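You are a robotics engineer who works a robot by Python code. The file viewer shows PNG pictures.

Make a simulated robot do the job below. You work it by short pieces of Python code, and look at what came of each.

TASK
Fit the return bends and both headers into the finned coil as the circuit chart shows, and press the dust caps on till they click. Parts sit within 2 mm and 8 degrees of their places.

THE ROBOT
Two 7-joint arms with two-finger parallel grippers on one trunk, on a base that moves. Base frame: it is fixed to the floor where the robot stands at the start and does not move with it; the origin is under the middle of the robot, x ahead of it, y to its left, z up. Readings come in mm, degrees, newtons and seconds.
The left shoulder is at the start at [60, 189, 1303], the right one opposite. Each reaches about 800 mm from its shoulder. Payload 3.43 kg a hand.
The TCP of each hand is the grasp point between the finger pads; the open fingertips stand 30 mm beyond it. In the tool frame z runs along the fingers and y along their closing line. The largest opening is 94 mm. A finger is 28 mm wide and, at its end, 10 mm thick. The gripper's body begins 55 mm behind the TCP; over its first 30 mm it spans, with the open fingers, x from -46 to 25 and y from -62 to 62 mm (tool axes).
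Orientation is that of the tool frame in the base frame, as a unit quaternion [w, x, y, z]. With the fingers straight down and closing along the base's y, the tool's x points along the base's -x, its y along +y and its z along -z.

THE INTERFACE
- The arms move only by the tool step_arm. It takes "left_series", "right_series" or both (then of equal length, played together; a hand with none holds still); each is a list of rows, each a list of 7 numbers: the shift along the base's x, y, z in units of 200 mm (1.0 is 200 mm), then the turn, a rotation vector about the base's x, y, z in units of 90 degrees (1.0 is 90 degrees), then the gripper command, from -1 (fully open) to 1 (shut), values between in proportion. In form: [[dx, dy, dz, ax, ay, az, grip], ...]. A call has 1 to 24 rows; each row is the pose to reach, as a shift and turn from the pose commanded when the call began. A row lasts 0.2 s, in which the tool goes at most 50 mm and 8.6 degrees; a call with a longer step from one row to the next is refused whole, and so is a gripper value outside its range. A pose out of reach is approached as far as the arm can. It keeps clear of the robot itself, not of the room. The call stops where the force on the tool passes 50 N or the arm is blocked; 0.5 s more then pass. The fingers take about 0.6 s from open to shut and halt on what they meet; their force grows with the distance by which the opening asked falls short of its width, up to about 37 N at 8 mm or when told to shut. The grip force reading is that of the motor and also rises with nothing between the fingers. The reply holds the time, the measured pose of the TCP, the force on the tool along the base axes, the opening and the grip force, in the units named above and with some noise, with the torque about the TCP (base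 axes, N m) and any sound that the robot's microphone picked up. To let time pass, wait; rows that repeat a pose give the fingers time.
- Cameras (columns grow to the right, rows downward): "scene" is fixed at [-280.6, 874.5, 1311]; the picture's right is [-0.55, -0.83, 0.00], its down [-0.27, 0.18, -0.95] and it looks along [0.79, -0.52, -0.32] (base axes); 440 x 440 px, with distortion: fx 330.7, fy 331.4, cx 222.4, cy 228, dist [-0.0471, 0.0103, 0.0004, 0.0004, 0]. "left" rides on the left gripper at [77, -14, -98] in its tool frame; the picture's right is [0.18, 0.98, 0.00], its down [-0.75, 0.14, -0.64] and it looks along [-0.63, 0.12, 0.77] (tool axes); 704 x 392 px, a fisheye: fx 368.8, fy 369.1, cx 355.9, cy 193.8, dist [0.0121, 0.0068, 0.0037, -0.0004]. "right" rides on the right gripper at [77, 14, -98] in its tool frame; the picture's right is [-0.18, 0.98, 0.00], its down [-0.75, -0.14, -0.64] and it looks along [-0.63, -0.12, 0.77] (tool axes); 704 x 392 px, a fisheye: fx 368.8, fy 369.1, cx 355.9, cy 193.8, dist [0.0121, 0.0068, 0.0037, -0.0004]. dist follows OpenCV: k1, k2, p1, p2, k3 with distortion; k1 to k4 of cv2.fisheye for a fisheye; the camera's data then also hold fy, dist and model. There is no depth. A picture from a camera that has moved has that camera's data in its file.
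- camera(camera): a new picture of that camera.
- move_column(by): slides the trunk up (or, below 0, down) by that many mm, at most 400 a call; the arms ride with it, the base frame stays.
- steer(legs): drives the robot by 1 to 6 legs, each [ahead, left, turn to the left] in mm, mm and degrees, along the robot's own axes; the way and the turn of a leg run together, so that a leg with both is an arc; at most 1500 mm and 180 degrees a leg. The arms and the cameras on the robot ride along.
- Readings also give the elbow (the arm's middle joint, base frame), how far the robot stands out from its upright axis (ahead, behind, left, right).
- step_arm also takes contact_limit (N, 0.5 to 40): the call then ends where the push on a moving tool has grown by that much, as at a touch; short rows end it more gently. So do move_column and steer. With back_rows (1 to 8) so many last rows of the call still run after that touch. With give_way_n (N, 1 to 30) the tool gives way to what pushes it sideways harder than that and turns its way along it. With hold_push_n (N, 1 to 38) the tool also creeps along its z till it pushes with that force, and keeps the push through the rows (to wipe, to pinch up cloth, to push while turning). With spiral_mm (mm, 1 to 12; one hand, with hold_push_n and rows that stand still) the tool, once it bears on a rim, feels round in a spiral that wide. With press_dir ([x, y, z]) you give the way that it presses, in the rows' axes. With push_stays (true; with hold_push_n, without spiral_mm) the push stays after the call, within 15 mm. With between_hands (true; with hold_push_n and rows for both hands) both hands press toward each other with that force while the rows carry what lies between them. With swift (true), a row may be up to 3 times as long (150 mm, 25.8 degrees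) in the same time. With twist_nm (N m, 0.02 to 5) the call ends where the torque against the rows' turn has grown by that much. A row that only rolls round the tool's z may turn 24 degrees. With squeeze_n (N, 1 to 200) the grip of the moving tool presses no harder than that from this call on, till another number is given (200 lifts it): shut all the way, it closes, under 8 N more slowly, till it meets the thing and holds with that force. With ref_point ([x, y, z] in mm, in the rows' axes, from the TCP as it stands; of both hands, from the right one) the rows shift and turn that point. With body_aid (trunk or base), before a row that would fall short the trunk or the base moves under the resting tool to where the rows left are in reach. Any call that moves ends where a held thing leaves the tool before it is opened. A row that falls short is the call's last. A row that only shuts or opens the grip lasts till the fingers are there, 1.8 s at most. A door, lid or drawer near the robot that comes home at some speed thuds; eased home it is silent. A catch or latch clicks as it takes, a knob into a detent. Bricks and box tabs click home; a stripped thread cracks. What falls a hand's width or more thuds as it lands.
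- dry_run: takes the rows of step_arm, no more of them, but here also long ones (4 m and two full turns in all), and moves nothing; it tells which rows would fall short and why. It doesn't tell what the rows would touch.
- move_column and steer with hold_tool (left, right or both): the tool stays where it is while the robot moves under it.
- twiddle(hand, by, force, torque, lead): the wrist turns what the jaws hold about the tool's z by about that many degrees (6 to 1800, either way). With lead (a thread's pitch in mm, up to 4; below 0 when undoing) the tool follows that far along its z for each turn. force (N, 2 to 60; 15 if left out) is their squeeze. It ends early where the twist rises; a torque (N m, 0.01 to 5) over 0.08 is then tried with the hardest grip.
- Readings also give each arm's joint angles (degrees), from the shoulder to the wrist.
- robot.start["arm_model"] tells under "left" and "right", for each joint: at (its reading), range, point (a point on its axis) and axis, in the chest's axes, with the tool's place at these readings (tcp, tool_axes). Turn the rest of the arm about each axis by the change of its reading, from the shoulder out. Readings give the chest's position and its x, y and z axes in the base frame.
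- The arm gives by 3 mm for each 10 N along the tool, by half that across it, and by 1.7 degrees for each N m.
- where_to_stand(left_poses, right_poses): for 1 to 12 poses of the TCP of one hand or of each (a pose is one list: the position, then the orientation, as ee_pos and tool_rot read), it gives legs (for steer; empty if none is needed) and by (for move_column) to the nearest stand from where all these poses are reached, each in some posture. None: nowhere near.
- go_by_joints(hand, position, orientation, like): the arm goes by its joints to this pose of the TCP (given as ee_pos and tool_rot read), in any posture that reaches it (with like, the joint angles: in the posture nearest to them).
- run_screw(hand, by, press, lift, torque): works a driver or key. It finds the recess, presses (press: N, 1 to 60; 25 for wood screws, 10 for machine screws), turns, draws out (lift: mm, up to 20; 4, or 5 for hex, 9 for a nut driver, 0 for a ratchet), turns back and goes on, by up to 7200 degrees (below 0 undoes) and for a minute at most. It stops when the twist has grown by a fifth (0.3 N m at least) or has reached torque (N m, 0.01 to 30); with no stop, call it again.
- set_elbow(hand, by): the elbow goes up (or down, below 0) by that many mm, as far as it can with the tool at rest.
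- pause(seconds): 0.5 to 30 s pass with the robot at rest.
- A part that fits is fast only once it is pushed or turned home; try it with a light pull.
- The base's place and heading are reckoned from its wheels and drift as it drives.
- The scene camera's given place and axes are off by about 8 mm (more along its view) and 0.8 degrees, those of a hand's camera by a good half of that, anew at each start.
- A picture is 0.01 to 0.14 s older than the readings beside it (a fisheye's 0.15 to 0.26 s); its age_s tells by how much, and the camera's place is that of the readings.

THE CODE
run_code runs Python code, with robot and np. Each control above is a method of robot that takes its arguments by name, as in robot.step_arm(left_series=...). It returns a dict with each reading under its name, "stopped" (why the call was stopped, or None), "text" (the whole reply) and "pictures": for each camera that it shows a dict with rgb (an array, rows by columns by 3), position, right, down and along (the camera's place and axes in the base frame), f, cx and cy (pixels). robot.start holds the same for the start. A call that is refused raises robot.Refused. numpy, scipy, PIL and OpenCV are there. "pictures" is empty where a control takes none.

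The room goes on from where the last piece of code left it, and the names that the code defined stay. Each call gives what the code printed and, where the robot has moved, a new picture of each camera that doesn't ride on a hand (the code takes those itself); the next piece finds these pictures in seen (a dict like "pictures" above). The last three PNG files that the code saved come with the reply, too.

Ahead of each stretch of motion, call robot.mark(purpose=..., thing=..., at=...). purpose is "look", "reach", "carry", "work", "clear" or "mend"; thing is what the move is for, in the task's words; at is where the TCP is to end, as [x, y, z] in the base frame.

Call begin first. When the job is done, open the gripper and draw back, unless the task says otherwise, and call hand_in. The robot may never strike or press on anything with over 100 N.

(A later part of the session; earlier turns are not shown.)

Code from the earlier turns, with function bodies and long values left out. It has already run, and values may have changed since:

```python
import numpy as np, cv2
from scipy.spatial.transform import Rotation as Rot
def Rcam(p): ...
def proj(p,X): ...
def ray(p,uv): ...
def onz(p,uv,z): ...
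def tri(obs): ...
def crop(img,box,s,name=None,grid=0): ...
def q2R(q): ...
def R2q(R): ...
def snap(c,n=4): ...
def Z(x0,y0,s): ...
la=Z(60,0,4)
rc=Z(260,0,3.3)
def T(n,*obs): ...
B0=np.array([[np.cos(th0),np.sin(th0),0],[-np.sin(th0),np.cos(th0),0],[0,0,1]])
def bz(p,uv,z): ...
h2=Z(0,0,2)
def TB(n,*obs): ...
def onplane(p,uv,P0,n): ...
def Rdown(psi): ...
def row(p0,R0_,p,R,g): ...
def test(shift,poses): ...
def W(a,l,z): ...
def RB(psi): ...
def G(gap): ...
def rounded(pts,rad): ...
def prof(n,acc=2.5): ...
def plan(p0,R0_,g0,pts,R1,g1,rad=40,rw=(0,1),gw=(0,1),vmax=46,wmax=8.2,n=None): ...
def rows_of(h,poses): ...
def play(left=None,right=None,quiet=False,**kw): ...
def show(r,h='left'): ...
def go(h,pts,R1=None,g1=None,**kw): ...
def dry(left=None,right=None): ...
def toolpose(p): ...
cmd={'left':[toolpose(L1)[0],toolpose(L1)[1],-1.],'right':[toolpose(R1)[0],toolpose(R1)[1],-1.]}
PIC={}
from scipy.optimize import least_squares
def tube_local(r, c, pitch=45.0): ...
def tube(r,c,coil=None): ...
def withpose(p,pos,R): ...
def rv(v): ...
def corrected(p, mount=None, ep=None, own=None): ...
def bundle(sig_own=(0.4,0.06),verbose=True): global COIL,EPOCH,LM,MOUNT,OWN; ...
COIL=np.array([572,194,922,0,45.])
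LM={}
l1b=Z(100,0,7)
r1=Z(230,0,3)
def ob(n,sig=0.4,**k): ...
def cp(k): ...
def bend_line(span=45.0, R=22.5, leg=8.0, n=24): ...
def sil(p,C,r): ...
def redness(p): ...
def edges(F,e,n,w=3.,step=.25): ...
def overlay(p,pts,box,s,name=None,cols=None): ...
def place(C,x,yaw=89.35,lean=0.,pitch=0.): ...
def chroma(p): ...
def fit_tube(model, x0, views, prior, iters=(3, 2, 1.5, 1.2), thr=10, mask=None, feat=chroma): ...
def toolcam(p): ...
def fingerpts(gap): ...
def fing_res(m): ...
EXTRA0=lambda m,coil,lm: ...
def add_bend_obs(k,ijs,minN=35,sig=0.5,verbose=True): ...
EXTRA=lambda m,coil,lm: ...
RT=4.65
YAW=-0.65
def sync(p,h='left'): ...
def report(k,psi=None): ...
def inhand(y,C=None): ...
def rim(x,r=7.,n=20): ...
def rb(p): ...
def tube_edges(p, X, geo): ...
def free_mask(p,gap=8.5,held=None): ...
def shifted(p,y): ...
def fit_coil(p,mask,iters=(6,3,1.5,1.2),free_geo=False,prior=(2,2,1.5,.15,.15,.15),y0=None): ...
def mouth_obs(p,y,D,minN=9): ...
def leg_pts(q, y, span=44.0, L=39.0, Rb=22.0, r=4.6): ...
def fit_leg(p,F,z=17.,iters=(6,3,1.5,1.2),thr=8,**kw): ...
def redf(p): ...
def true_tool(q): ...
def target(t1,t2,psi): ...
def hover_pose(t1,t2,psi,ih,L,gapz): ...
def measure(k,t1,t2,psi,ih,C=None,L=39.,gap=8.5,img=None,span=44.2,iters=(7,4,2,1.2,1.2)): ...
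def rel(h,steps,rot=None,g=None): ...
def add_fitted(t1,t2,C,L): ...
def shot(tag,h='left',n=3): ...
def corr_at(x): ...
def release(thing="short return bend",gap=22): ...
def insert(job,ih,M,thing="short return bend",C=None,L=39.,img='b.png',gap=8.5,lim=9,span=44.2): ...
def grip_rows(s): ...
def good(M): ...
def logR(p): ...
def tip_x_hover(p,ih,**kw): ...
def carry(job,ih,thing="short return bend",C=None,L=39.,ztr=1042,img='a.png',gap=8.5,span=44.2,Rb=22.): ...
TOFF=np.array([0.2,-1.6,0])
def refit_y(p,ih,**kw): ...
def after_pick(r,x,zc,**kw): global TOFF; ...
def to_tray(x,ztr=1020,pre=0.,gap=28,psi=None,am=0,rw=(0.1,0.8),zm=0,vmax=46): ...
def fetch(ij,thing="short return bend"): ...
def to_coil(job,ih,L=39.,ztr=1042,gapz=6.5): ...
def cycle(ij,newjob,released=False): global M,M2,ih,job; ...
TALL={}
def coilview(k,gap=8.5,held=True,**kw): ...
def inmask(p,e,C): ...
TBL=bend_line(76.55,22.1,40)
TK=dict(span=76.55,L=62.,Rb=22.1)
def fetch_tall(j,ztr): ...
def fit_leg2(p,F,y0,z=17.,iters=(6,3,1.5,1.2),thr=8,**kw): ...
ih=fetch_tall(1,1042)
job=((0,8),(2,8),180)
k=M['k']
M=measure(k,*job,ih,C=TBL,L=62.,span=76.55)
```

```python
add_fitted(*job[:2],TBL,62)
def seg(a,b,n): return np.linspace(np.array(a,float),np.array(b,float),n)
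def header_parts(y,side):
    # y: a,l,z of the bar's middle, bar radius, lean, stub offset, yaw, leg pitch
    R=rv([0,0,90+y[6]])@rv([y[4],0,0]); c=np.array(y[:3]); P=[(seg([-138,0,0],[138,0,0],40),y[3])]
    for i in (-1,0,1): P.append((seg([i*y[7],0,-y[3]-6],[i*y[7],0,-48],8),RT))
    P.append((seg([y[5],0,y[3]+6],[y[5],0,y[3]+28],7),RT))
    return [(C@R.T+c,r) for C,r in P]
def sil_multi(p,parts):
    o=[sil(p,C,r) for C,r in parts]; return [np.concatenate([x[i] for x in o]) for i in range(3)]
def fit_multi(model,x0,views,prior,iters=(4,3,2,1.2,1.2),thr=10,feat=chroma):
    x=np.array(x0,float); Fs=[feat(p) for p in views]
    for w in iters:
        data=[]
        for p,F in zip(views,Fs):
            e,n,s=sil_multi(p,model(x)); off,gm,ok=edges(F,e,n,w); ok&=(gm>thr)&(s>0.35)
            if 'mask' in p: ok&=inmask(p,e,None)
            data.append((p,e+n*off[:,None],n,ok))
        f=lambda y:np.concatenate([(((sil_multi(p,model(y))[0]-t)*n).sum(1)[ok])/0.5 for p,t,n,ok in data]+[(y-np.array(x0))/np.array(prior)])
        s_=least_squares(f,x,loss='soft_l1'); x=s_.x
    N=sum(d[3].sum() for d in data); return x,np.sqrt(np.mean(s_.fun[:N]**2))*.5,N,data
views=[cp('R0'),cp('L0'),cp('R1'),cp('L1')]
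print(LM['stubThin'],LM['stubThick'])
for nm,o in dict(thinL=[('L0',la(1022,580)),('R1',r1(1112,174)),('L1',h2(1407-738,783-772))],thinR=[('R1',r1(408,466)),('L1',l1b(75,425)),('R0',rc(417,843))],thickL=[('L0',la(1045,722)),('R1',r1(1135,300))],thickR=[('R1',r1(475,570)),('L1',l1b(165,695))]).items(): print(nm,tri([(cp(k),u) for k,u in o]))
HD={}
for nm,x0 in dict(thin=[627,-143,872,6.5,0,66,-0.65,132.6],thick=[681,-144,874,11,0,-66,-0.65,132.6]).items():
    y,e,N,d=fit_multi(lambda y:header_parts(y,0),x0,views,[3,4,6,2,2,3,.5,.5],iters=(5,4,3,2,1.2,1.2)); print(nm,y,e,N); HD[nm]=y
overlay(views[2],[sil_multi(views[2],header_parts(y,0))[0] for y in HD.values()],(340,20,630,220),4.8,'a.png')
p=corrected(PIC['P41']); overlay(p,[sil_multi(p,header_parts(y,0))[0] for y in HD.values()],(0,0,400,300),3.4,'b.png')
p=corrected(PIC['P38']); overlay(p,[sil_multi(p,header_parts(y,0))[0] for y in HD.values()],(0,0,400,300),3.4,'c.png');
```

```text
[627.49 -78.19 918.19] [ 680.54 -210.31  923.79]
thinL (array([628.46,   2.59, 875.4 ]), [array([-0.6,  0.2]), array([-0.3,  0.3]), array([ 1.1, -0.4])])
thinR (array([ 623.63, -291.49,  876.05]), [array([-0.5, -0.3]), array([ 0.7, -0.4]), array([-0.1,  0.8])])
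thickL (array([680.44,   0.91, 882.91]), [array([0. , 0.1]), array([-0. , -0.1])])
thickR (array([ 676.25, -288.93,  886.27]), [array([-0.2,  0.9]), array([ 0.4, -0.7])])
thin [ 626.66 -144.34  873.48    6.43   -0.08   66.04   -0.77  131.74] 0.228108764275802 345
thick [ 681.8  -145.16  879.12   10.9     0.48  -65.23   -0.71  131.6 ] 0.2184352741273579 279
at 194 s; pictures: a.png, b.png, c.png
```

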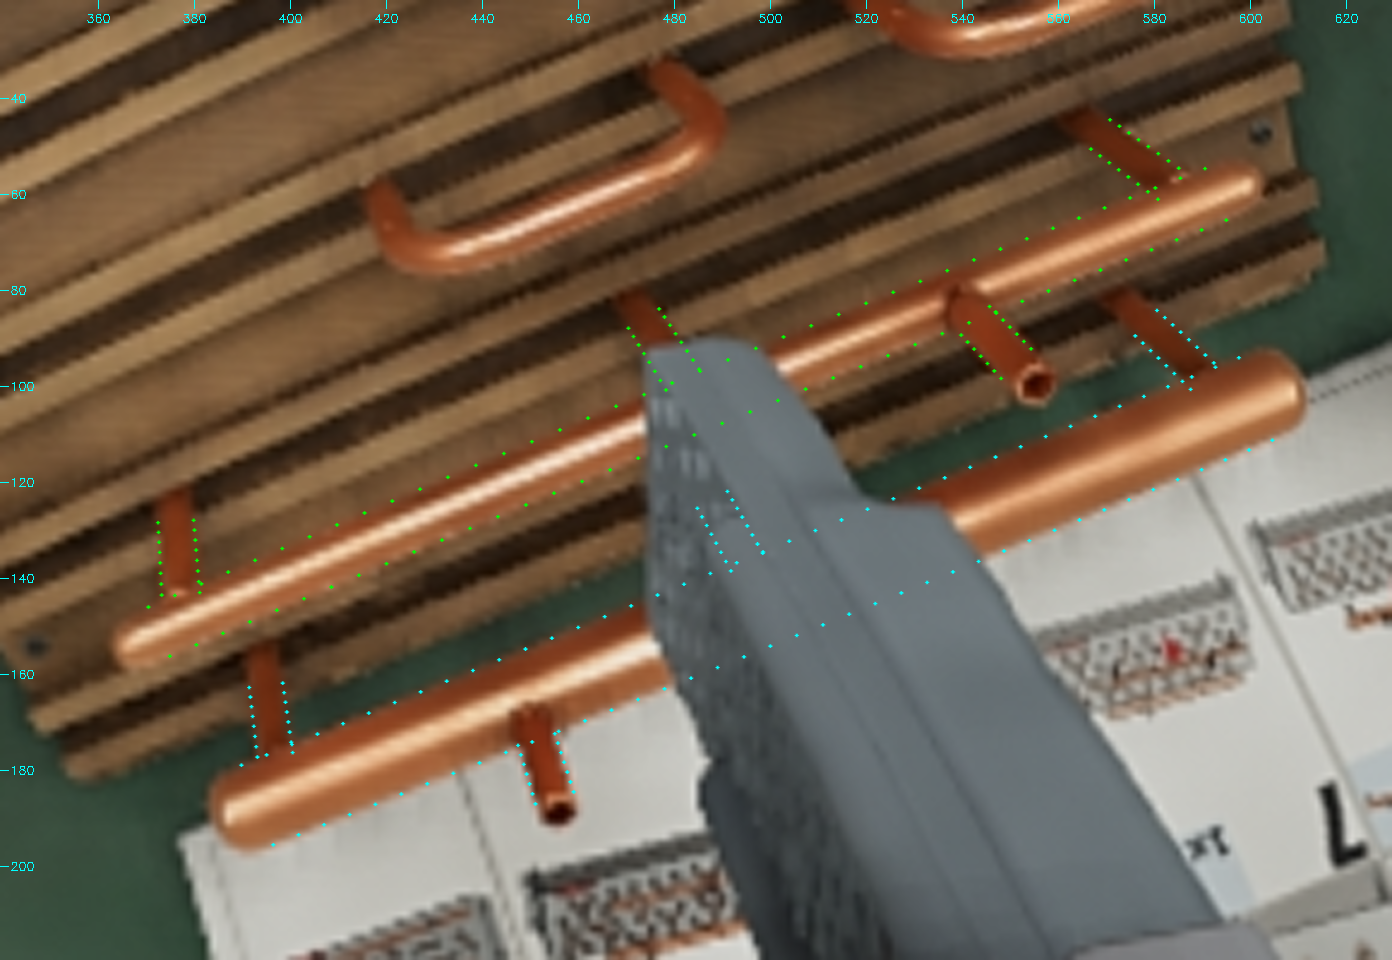

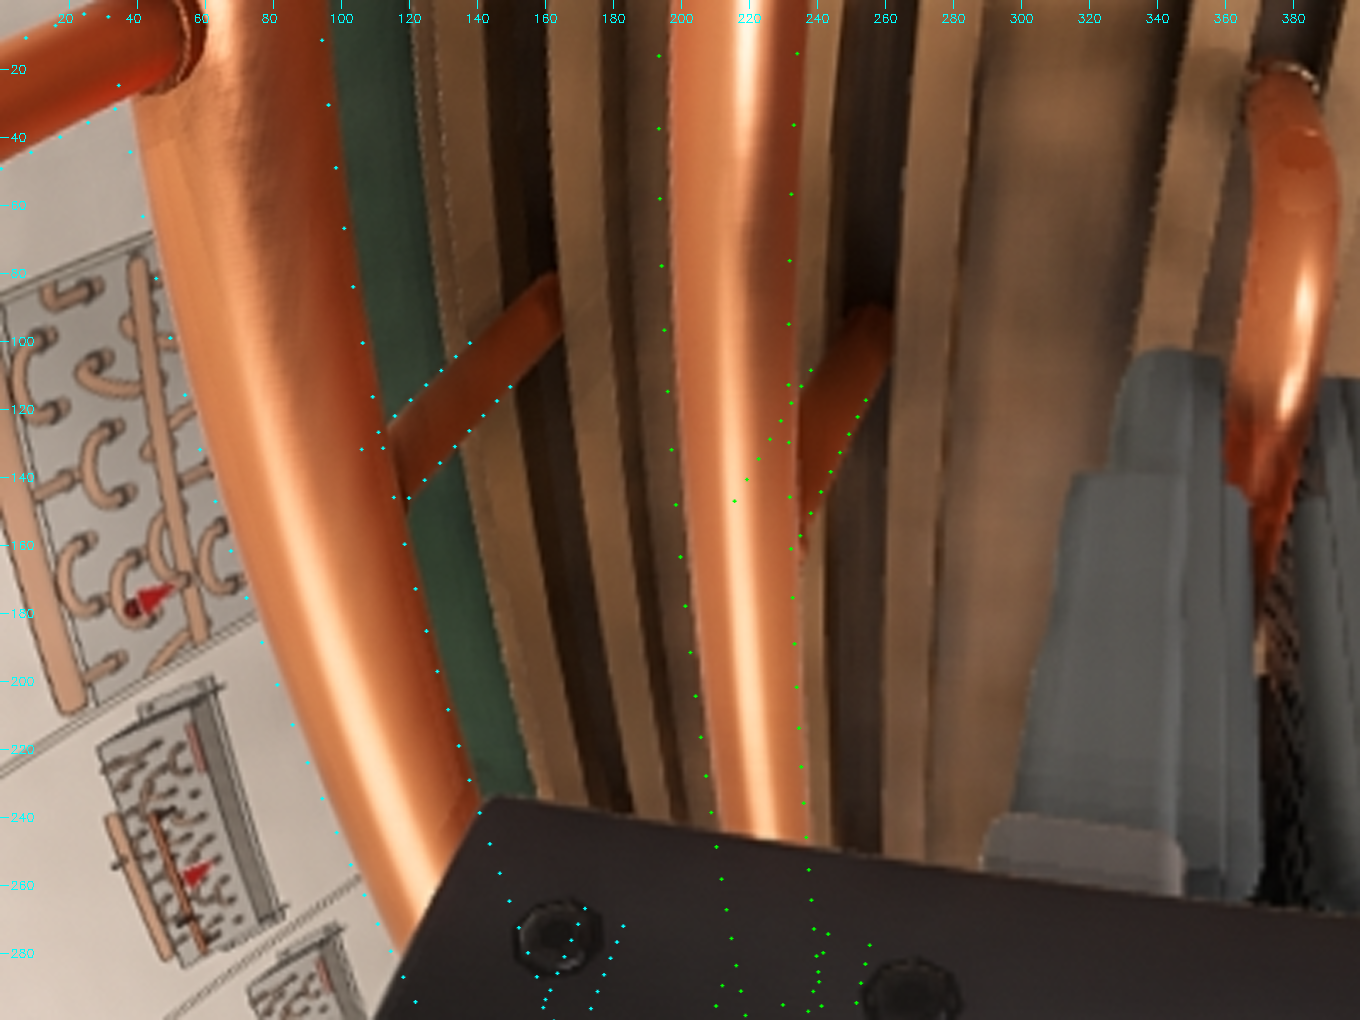

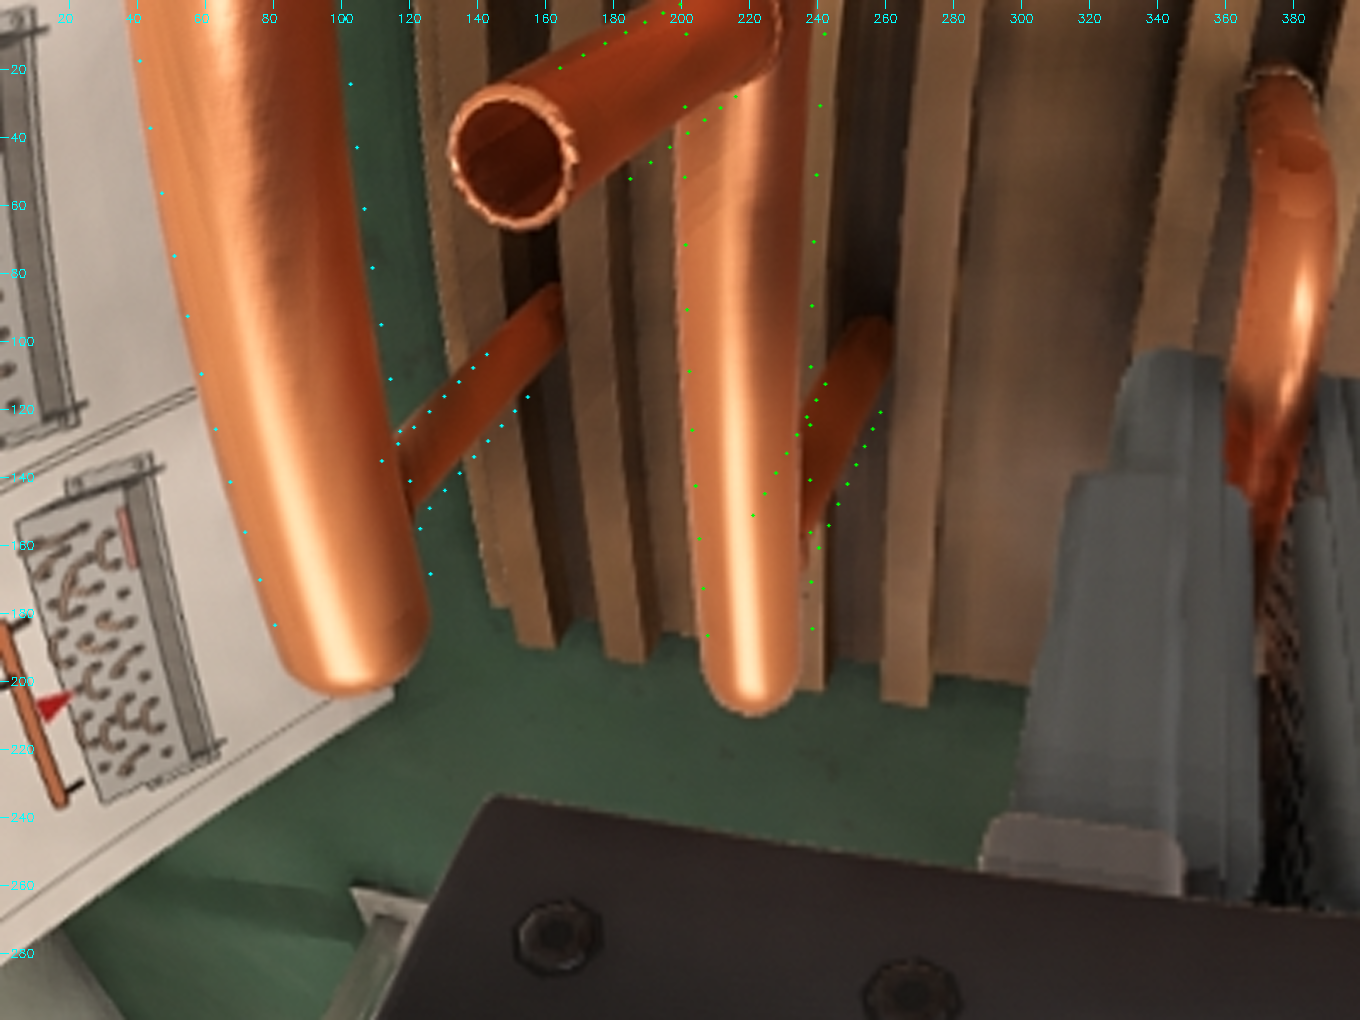

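```python
TILT=13.
def Rh(az,tilt=TILT):   # bench axes; tool x along the bar, fingers leaning away from the robot
    return rv([0,0,az-90])@rv([0,-tilt,0])@Rdown(90)
HP=dict(thick=dict(c=np.array([681.6,-145.0,879.0]),r=11.1,L=71.5,stub=-66,gap=42,row=0,zh=16.),thin=dict(c=np.array([626.7,-144.3,873.6]),r=6.35,L=66.1,stub=66,gap=32,row=3,zh=18.))
def fetch_header(nm,ztr,xoff=12):
    H=HP[nm]; R=Rh(90+YAW); x=H['c']-R@np.array([xoff,0.28,H['zh']])-TOFF; p=B0@cmd['left'][0]
    pre=x-R[:,2]*75
    pts=[W(p[0],p[1],ztr+5),W(0.5*(p[0]+pre[0])+10,60,ztr),W(*pre),W(*x)]
    s=grip_rows(go('left',pts,B0.T@R,G(H['gap']),rad=[26,80,42],rw=(0.09,0.8),gw=(0.15,0.6)))
    return s,x
s,x=fetch_header('thick',1042); print(len(s),x,dry(s))
```

```text
20 [ 678.4  -157.11  894.53] every row is in reach
at 194 s; pictures: scene
```

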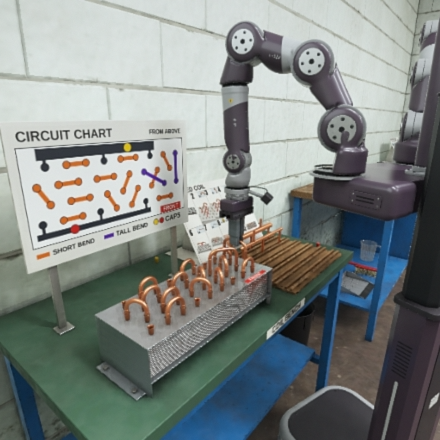

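```python
Rr=B0.T@Rh(90+YAW)
test_=s[:-2:2]+[(W(678,-157,1090),Rr,1),(W(600,150,1090),Rr,1),(W(563,392,1090),Rr,1),(W(563,392,1010),Rr,1),(W(449,415,1090),Rr,1),(W(449,415,1005),Rr,1)]
d=dry(test_); print(d)
if 'every row' in d:
    release("tall return bend")
    s,x=fetch_header('thick',1042)
    robot.mark(purpose="reach",thing="thick back header",at=list(W(*x)))
    r=play(s); print(r['left_joint angles'])
    kP=shot('P'); report(kP)
    def header_inhand(y,H,full=False):
        # y: x,y,z of the bar's middle in the tool, roll about the bar, pitch, yaw (deg)
        R=rv([0,0,y[5]])@rv([0,y[4],0])@rv([y[3],0,0]); c=np.array(y[:3])
        P=[(seg([-60,0,0],[36,0,0],25),H['r']),(seg([0,0,H['L']-38],[0,0,H['L']-1],12),4.7)]
        return [(C@R.T+c,r) for C,r in P],R,c
    H=HP['thick']; y0=[12,0.28,16,TILT,0,0]; q=toolcam(PIC[kP])
    pp=dict(q); pp['rgb']=255*(q['rgb']/255)**0.7
    overlay(pp,[sil_multi(q,header_inhand(y0,H)[0])[0]],(240,0,500,270),4.5,'a.png')
```

```text
every row is in reach
left t 200.1 pos [ 677.66 -158.09  894.7 ] F [ 0.22  0.35 -0.5 ] T [-0.09  0.02 -0.03] gap 21.0 37.4 | stop: None ["left joints allow a turn about the tool's z of: [160.0, -210.0]"]
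[-18.2, 60.6, 30.3, 67.2, -33.6, 13.5, -21.8]
P44 tool [ 677.22 -156.07  894.57] off cmd [-1.18  1.03  0.04] [-0.09  0.16 -0.13]
at 200 s; pictures: scene, a.png
```

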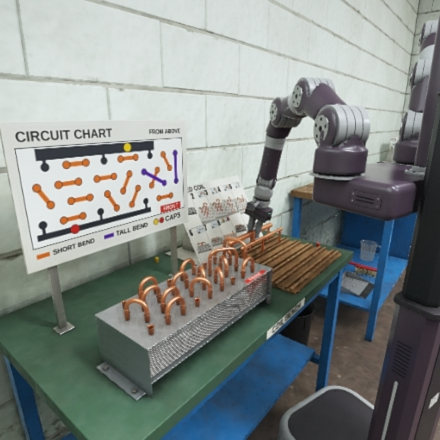

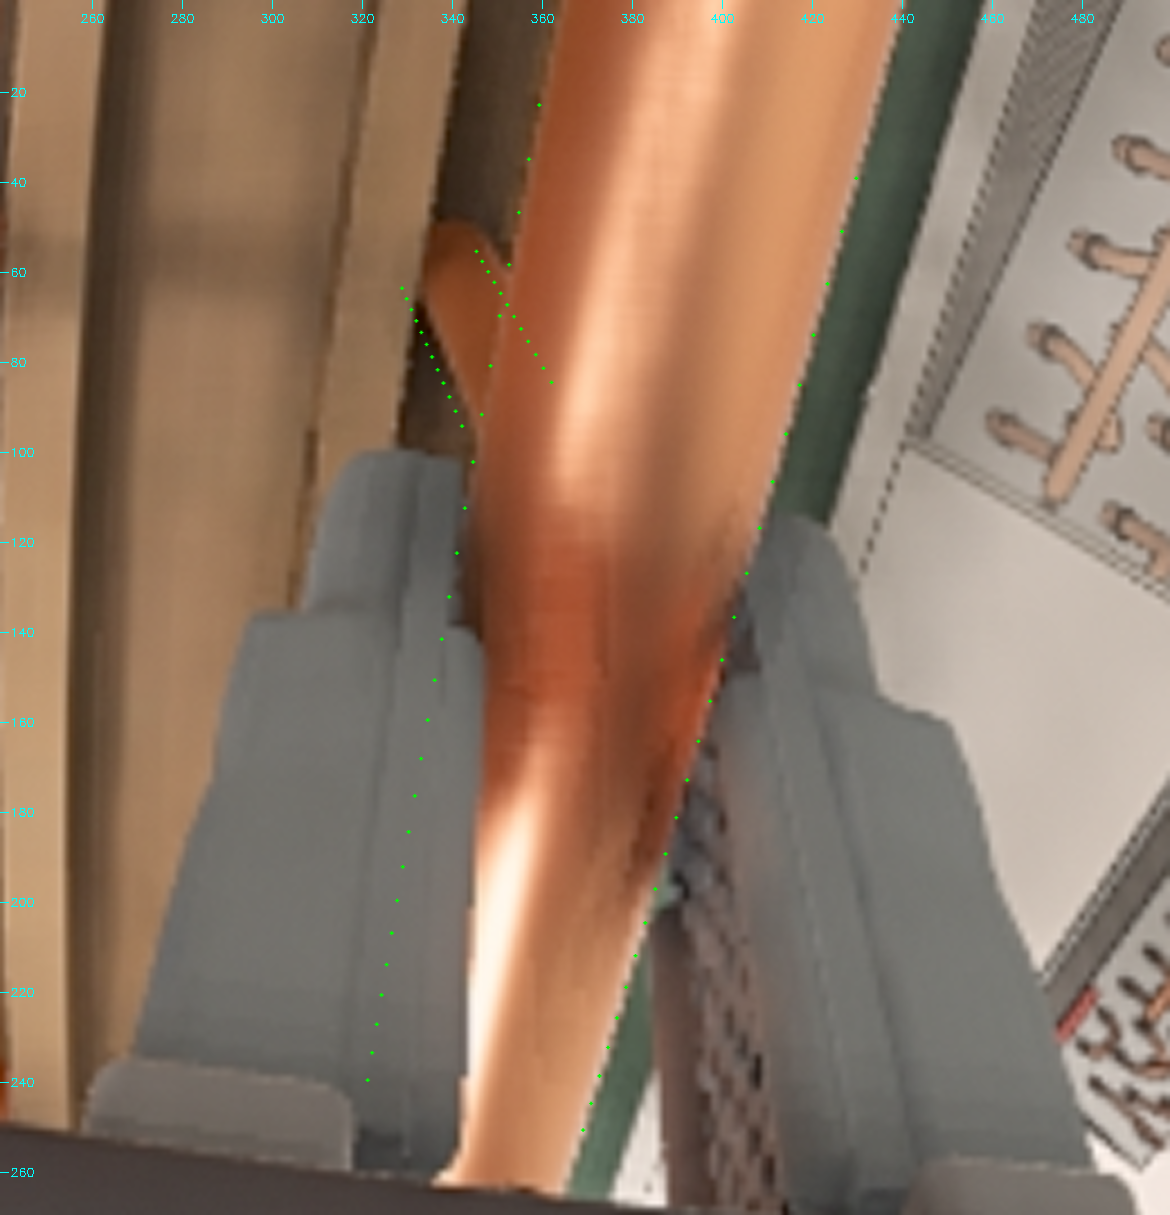

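```python
def header_edges(q,y,H):
    parts,R,c=header_inhand(y,H); (Cb,rb_),(Cl,rl)=parts
    eb,nb,_=sil(q,Cb,rb_); el,nl,_=sil(q,Cl,rl)
    tip=c+R@[0,0,H['L']]; d=R.T@(q['position']-tip); a0=np.arctan2(d[1],d[0]); t=a0+np.radians(np.linspace(-65,65,13))
    U=np.c_[np.cos(t),np.sin(t),0*t]@R.T; P=tip+4.6*U; et=proj(q,P); nt=proj(q,P+.3*U)-et; nt/=np.linalg.norm(nt,axis=1)[:,None]
    e=np.r_[eb,el,et]; n=np.r_[nb,nl,nt]; kind=np.r_[np.zeros(len(eb)),np.ones(len(el)),np.full(len(et),2)]
    # visibility
    left=eb[:25] if eb[:25,0].mean()<eb[25:,0].mean() else eb[25:]; o=np.argsort(left[:,1]); ul=np.interp(e[:,1],left[o,1],left[o,0])
    vis=np.where(kind==0,(n[:,0]>0)&((e[:,1]<108)|(e[:,1]>208))&(e[:,1]<250)|((n[:,0]<0)&(e[:,1]<96)),(e[:,0]<ul-3)&(e[:,1]<96))
    return e,n,kind,vis
def fit_header(p,H,y0,F,Fb=None,prior=(3,.4,.4,2,.2,.5),iters=(5,3,1.5,1.2),thr=6,img=None):
    q=toolcam(p); y=np.array(y0,float); Fb=F if Fb is None else Fb
    for w in iters:
        e,n,kind,vis=header_edges(q,y,H); off,gm,ok=edges(F,e,n,w); o2,g2,k2=edges(Fb,e,n,min(w,2.5))
        b=kind==0; off[b]=o2[b]; gm[b]=g2[b]; ok[b]=k2[b]; ok&=vis&(gm>thr); t=e+n*off[:,None]
        s=least_squares(lambda v:np.r_[((header_edges(q,v[:6],dict(H,r=v[6]))[0]-t)*n).sum(1)[ok]/.5,(v[:6]-y0)/prior,(v[6]-H['r'])/.3],np.r_[y,H['r']],loss='soft_l1'); y=s.x[:6]
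    _,R,c=header_inhand(y,H); print('header in hand',y,'r %.2f'%s.x[6],'tip',c+R@[0,0,H['L']],'rms %.2f'%(np.sqrt(np.mean(s.fun[:ok.sum()]**2))*.5),[int((ok&(kind==i)).sum()) for i in range(3)])
    if img: overlay(dict(p,rgb=255*(p['rgb']/255)**0.8),[t[ok],header_edges(q,y,H)[0][vis]],(300,0,450,260),4.5,img)
    return y
yh=fit_header(PIC[kP],H,[12,0.28,15.8,TILT,0,0],chroma(PIC[kP]),img='c.png')
def header_target(H):
    a,b=tube(H['row'],0),tube(H['row'],6); d=a-b; return tube(H['row'],3),np.degrees(np.arctan2(d[1],d[0]))
def header_pose(H,yh,gapz):
    mid,az=header_target(H); _,Ri,c=header_inhand(yh,H); R=Rdown(az)@Ri.T
    return mid+[0,0,gapz]-R@(c+Ri@[0,0,H['L']]),R
def carry_header(H,yh,thing,ztr=1090):
    x,R=header_pose(H,yh,7.5); x=x-corr_at(x); p=B0@cmd['left'][0]
    s=go('left',[W(p[0],p[1],ztr-15),W(0.5*(p[0]+x[0])+15,100,ztr),W(x[0],x[1],ztr),W(*x)],B0.T@R,rad=[60,80,28],vmax=40)
    d=dry(s); print(len(s),d)
    if 'every row' not in d: return None
    robot.mark(purpose="carry",thing=thing,at=list(W(x[0],x[1],x[2]-15)))
    r=play(s); return shot('H')
kH=carry_header(H,yh,"thick back header")
crop(PIC[kH]['rgb'],(0,0,704,300),2,'a.png',20);
```

```text
header in hand [13.03  0.38 15.82 11.83  0.02 -0.  ] r 10.99 tip [ 13.05 -14.28  85.8 ] rms 0.16 [19, 12, 7]
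22 every row is in reach
left t 205.5 pos [ 565.48  390.03 1025.2 ] F [-0.06 -0.82 -1.8 ] T [-0.02 -0.03  0.01] gap 21.0 36.9 | stop: None ["left joints allow a turn about the tool's z of: [10.0, -360.0]"]
at 206 s; pictures: scene, c.png, a.png
```

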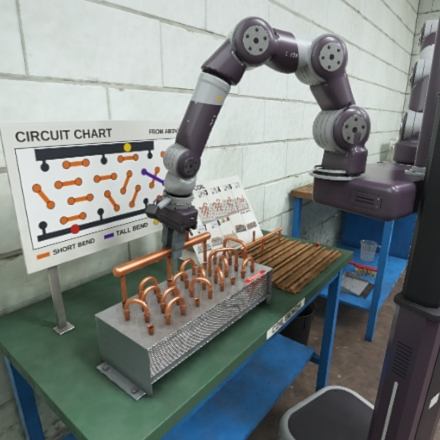

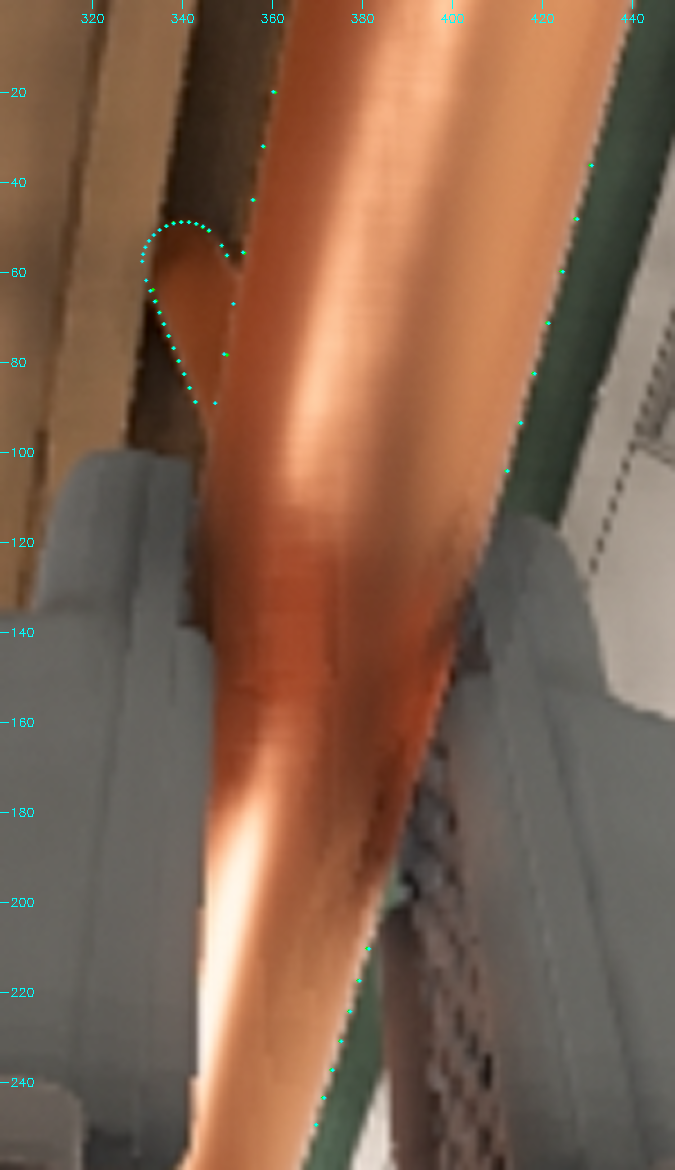

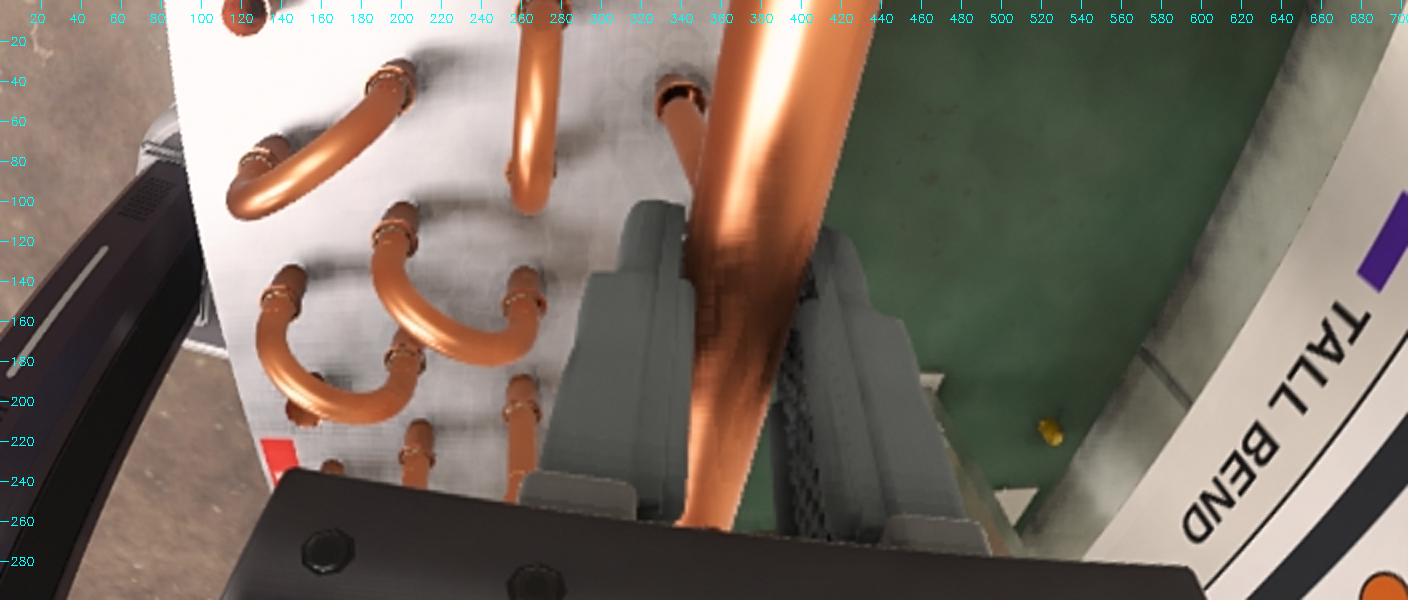

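```python
def measure_header(k,H,yh,img=None,refit=True):
    p=corrected(PIC[k]); 
    if refit: yh=fit_header(PIC[k],H,yh,0.5*chroma(PIC[k])+0.5*(255-PIC[k]['rgb'][...,2]),Fb=chroma(PIC[k]),prior=(1.5,.4,.2,1,.15,.5),iters=(2,1.5,1.2),thr=10,img='c.png')
    parts,Ri,c=header_inhand(yh,H); m=free_mask(p,gap=2*H['r'],held=(np.array([c+Ri@[x,0,0] for x in np.linspace(-80,50,30)]),H['r']+.5))&free_mask(p,gap=2*H['r'],held=(parts[1][0],4.2))
    y,e,N,D,_=fit_coil(p,m,iters=(7,4,2,1.2,1.2)); q=shifted(p,y); t,R=true_tool(q); mid,az=header_target(H)
    rot=Rot.from_matrix(Rdown(az)@(R@Ri).T).as_rotvec(degrees=True)
    errs=np.array([tube(H['row'],c_)-(t+R@(c+Ri@[(3-c_)*3*COIL[4]/3,0,H['L']])) for c_ in (0,3,6)])
    print(k,'fit',y,'rms %.2f N %d tubes %d'%(e,N,len(D)),'turn',rot); print(errs)
    if img: overlay(p,[np.concatenate([d[2][d[4]] for d in D]),proj(q,rim(tube(H['row'],3))),header_edges(toolcam(p),yh,H)[0][-13:]],(90,0,560,260),3,img)
    return dict(q=q,t=t,R=R,err=errs[1],errs=errs,rot=rot,N=N,e=e,yh=yh,tip=t+R@(c+Ri@[0,0,H['L']]))
MH=measure_header(kH,H,yh,img='a.png')
PIC['Sh']=snap('scene',8); q=corrected(PIC['Sh'])
def header_world(t,R,yh,H):
    _,Ri,c=header_inhand(yh,H); P=[(seg([-140,0,0],[140,0,0],30),H['r'])]+[(seg([i*132.4,0,H['r']+5],[i*132.4,0,H['L']],8),4.7) for i in (-1,0,1)]+[(seg([H['stub'],0,-H['r']-4],[H['stub'],0,-44.7],6),4.7)]
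    return [((C@Ri.T+c)@R.T+t,r) for C,r in P]
overlay(q,[sil_multi(q,header_world(MH['t'],MH['R'],MH['yh'],H))[0],np.concatenate([proj(q,rim(tube(0,c),n=10)) for c in (0,3,6)])],(100,215,240,325),10,'b.png');
```

```text
header in hand [12.63  0.39 15.83 11.4  -0.   -0.06] r 10.97 tip [ 12.61 -13.75  85.92] rms 0.13 [17, 11, 1]
H45 fit [-2.61  0.15  0.4   0.38 -0.03  0.13] rms 0.29 N 110 tubes 12 turn [-0.08  0.24 -0.24]
[[ 1.32  0.02 -8.78]
 [ 0.76  0.03 -8.59]
 [ 0.21  0.03 -8.39]]
at 206 s; pictures: c.png, a.png, b.png
```

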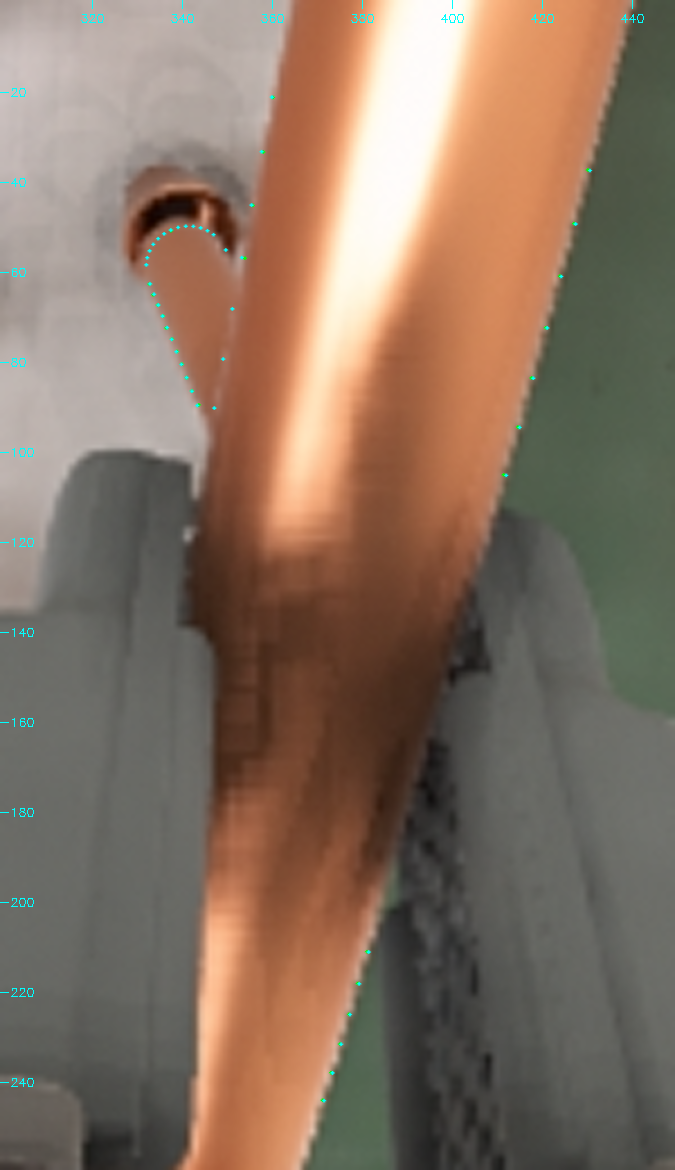

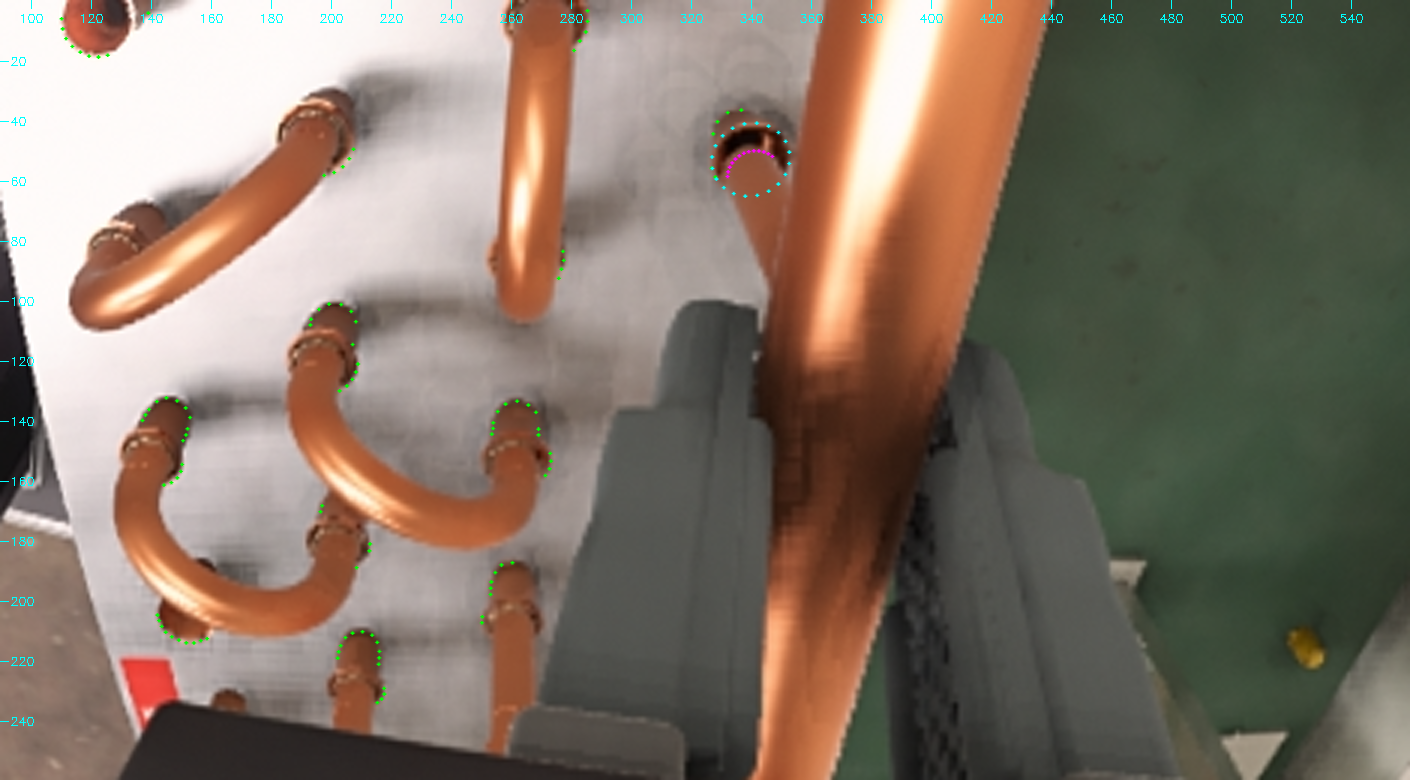

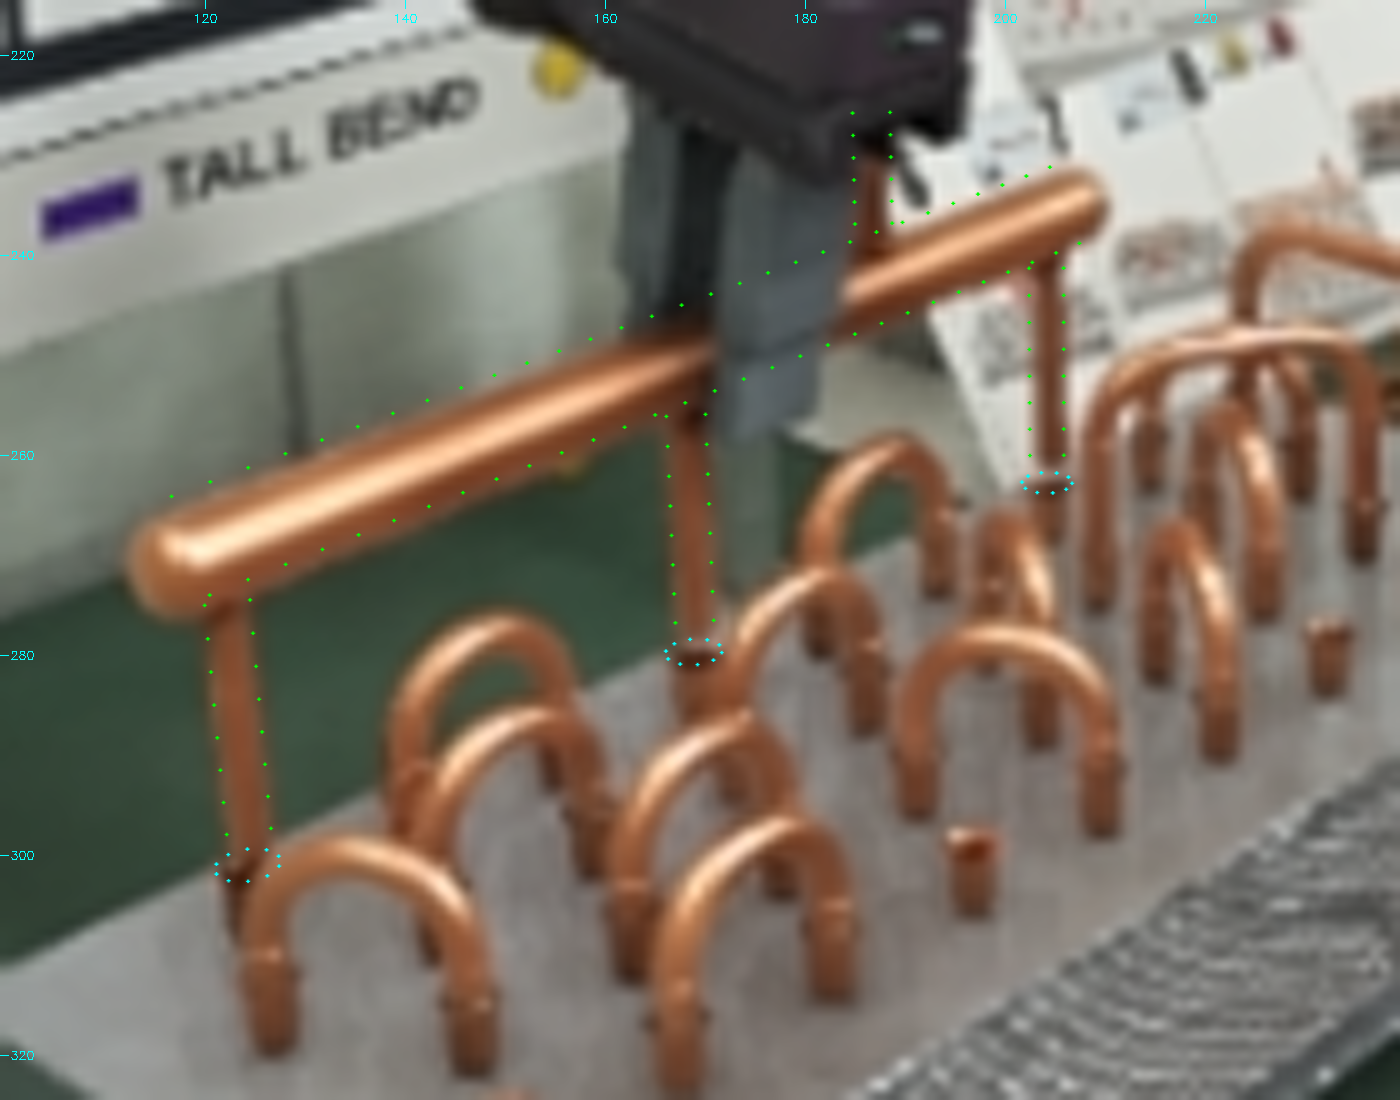

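```python
def insert_header(H,MH,thing,lim=12):
    h='left'; e=MH['err']; rot=MH['rot']*[0.5,0,1]; z=e[2]
    arm=MH['tip']-MH['t']; d=e-(rv(rot)@arm-arm)
    robot.mark(purpose="work",thing=thing,at=list(W(*(MH['t']+d-[0,0,8]))))
    s=rel(h,[(d[0],d[1],q) for q in (z*0.25,z*0.6,z*0.9,z-2,z-4.5,z-7,z-9.5,z-12,z-14.5,z-17)],rot=rot)
    r=play(s,contact_limit=lim); k=shot('I'); M2=measure_header(k,H,MH['yh'],img='a.png',refit=False)
    if r['stopped']: cmd[h][0]=np.r_[s[-1][0][:2],M2['t'][2]-max(0,r['left_ft_force'][2])*0.45]
    M2['k']=k
    PIC['Sh']=snap('scene',8); q=corrected(PIC['Sh'])
    overlay(q,[sil_multi(q,header_world(M2['t'],M2['R'],M2['yh'],H))[0]],(100,215,260,340),9,'b.png')
    return M2
yh=MH['yh'].copy(); yh[0]=12.8; MH=measure_header(kH,H,yh,refit=False)
MH2=insert_header(H,MH,"thick back header")
```

```text
H45 fit [-2.61  0.15  0.4   0.38 -0.03  0.13] rms 0.29 N 110 tubes 12 turn [-0.08  0.24 -0.24]
[[ 1.32 -0.15 -8.78]
 [ 0.76 -0.14 -8.59]
 [ 0.21 -0.14 -8.39]]
left t 208.0 pos [ 566.05  392.37 1010.7 ] F [ 1.07 -0.25  1.9 ] T [ 0.11 -0.01 -0.04] gap 21.0 37.2 | stop: stopped in row 10 (left hand): the force on the tool changed by as much as was asked; the commanded pose now lies on the row's line, as far along as the tool got ["left joints allow a turn about the tool's z of: [10.0, -360.0]", "stopped in row 10 (left hand): the force on the tool changed by as much as was asked; the commanded pose now lies on the row's line, as far along as the tool got"]
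I46 fit [-3.29  1.1   1.34  0.46  0.04  0.3 ] rms 0.30 N 90 tubes 13 turn [-0.27  0.32 -0.18]
[[-0.21 -0.71  5.69]
 [-0.63 -0.71  6.33]
 [-1.04 -0.7   6.98]]
at 208 s; pictures: scene, a.png, b.png
```

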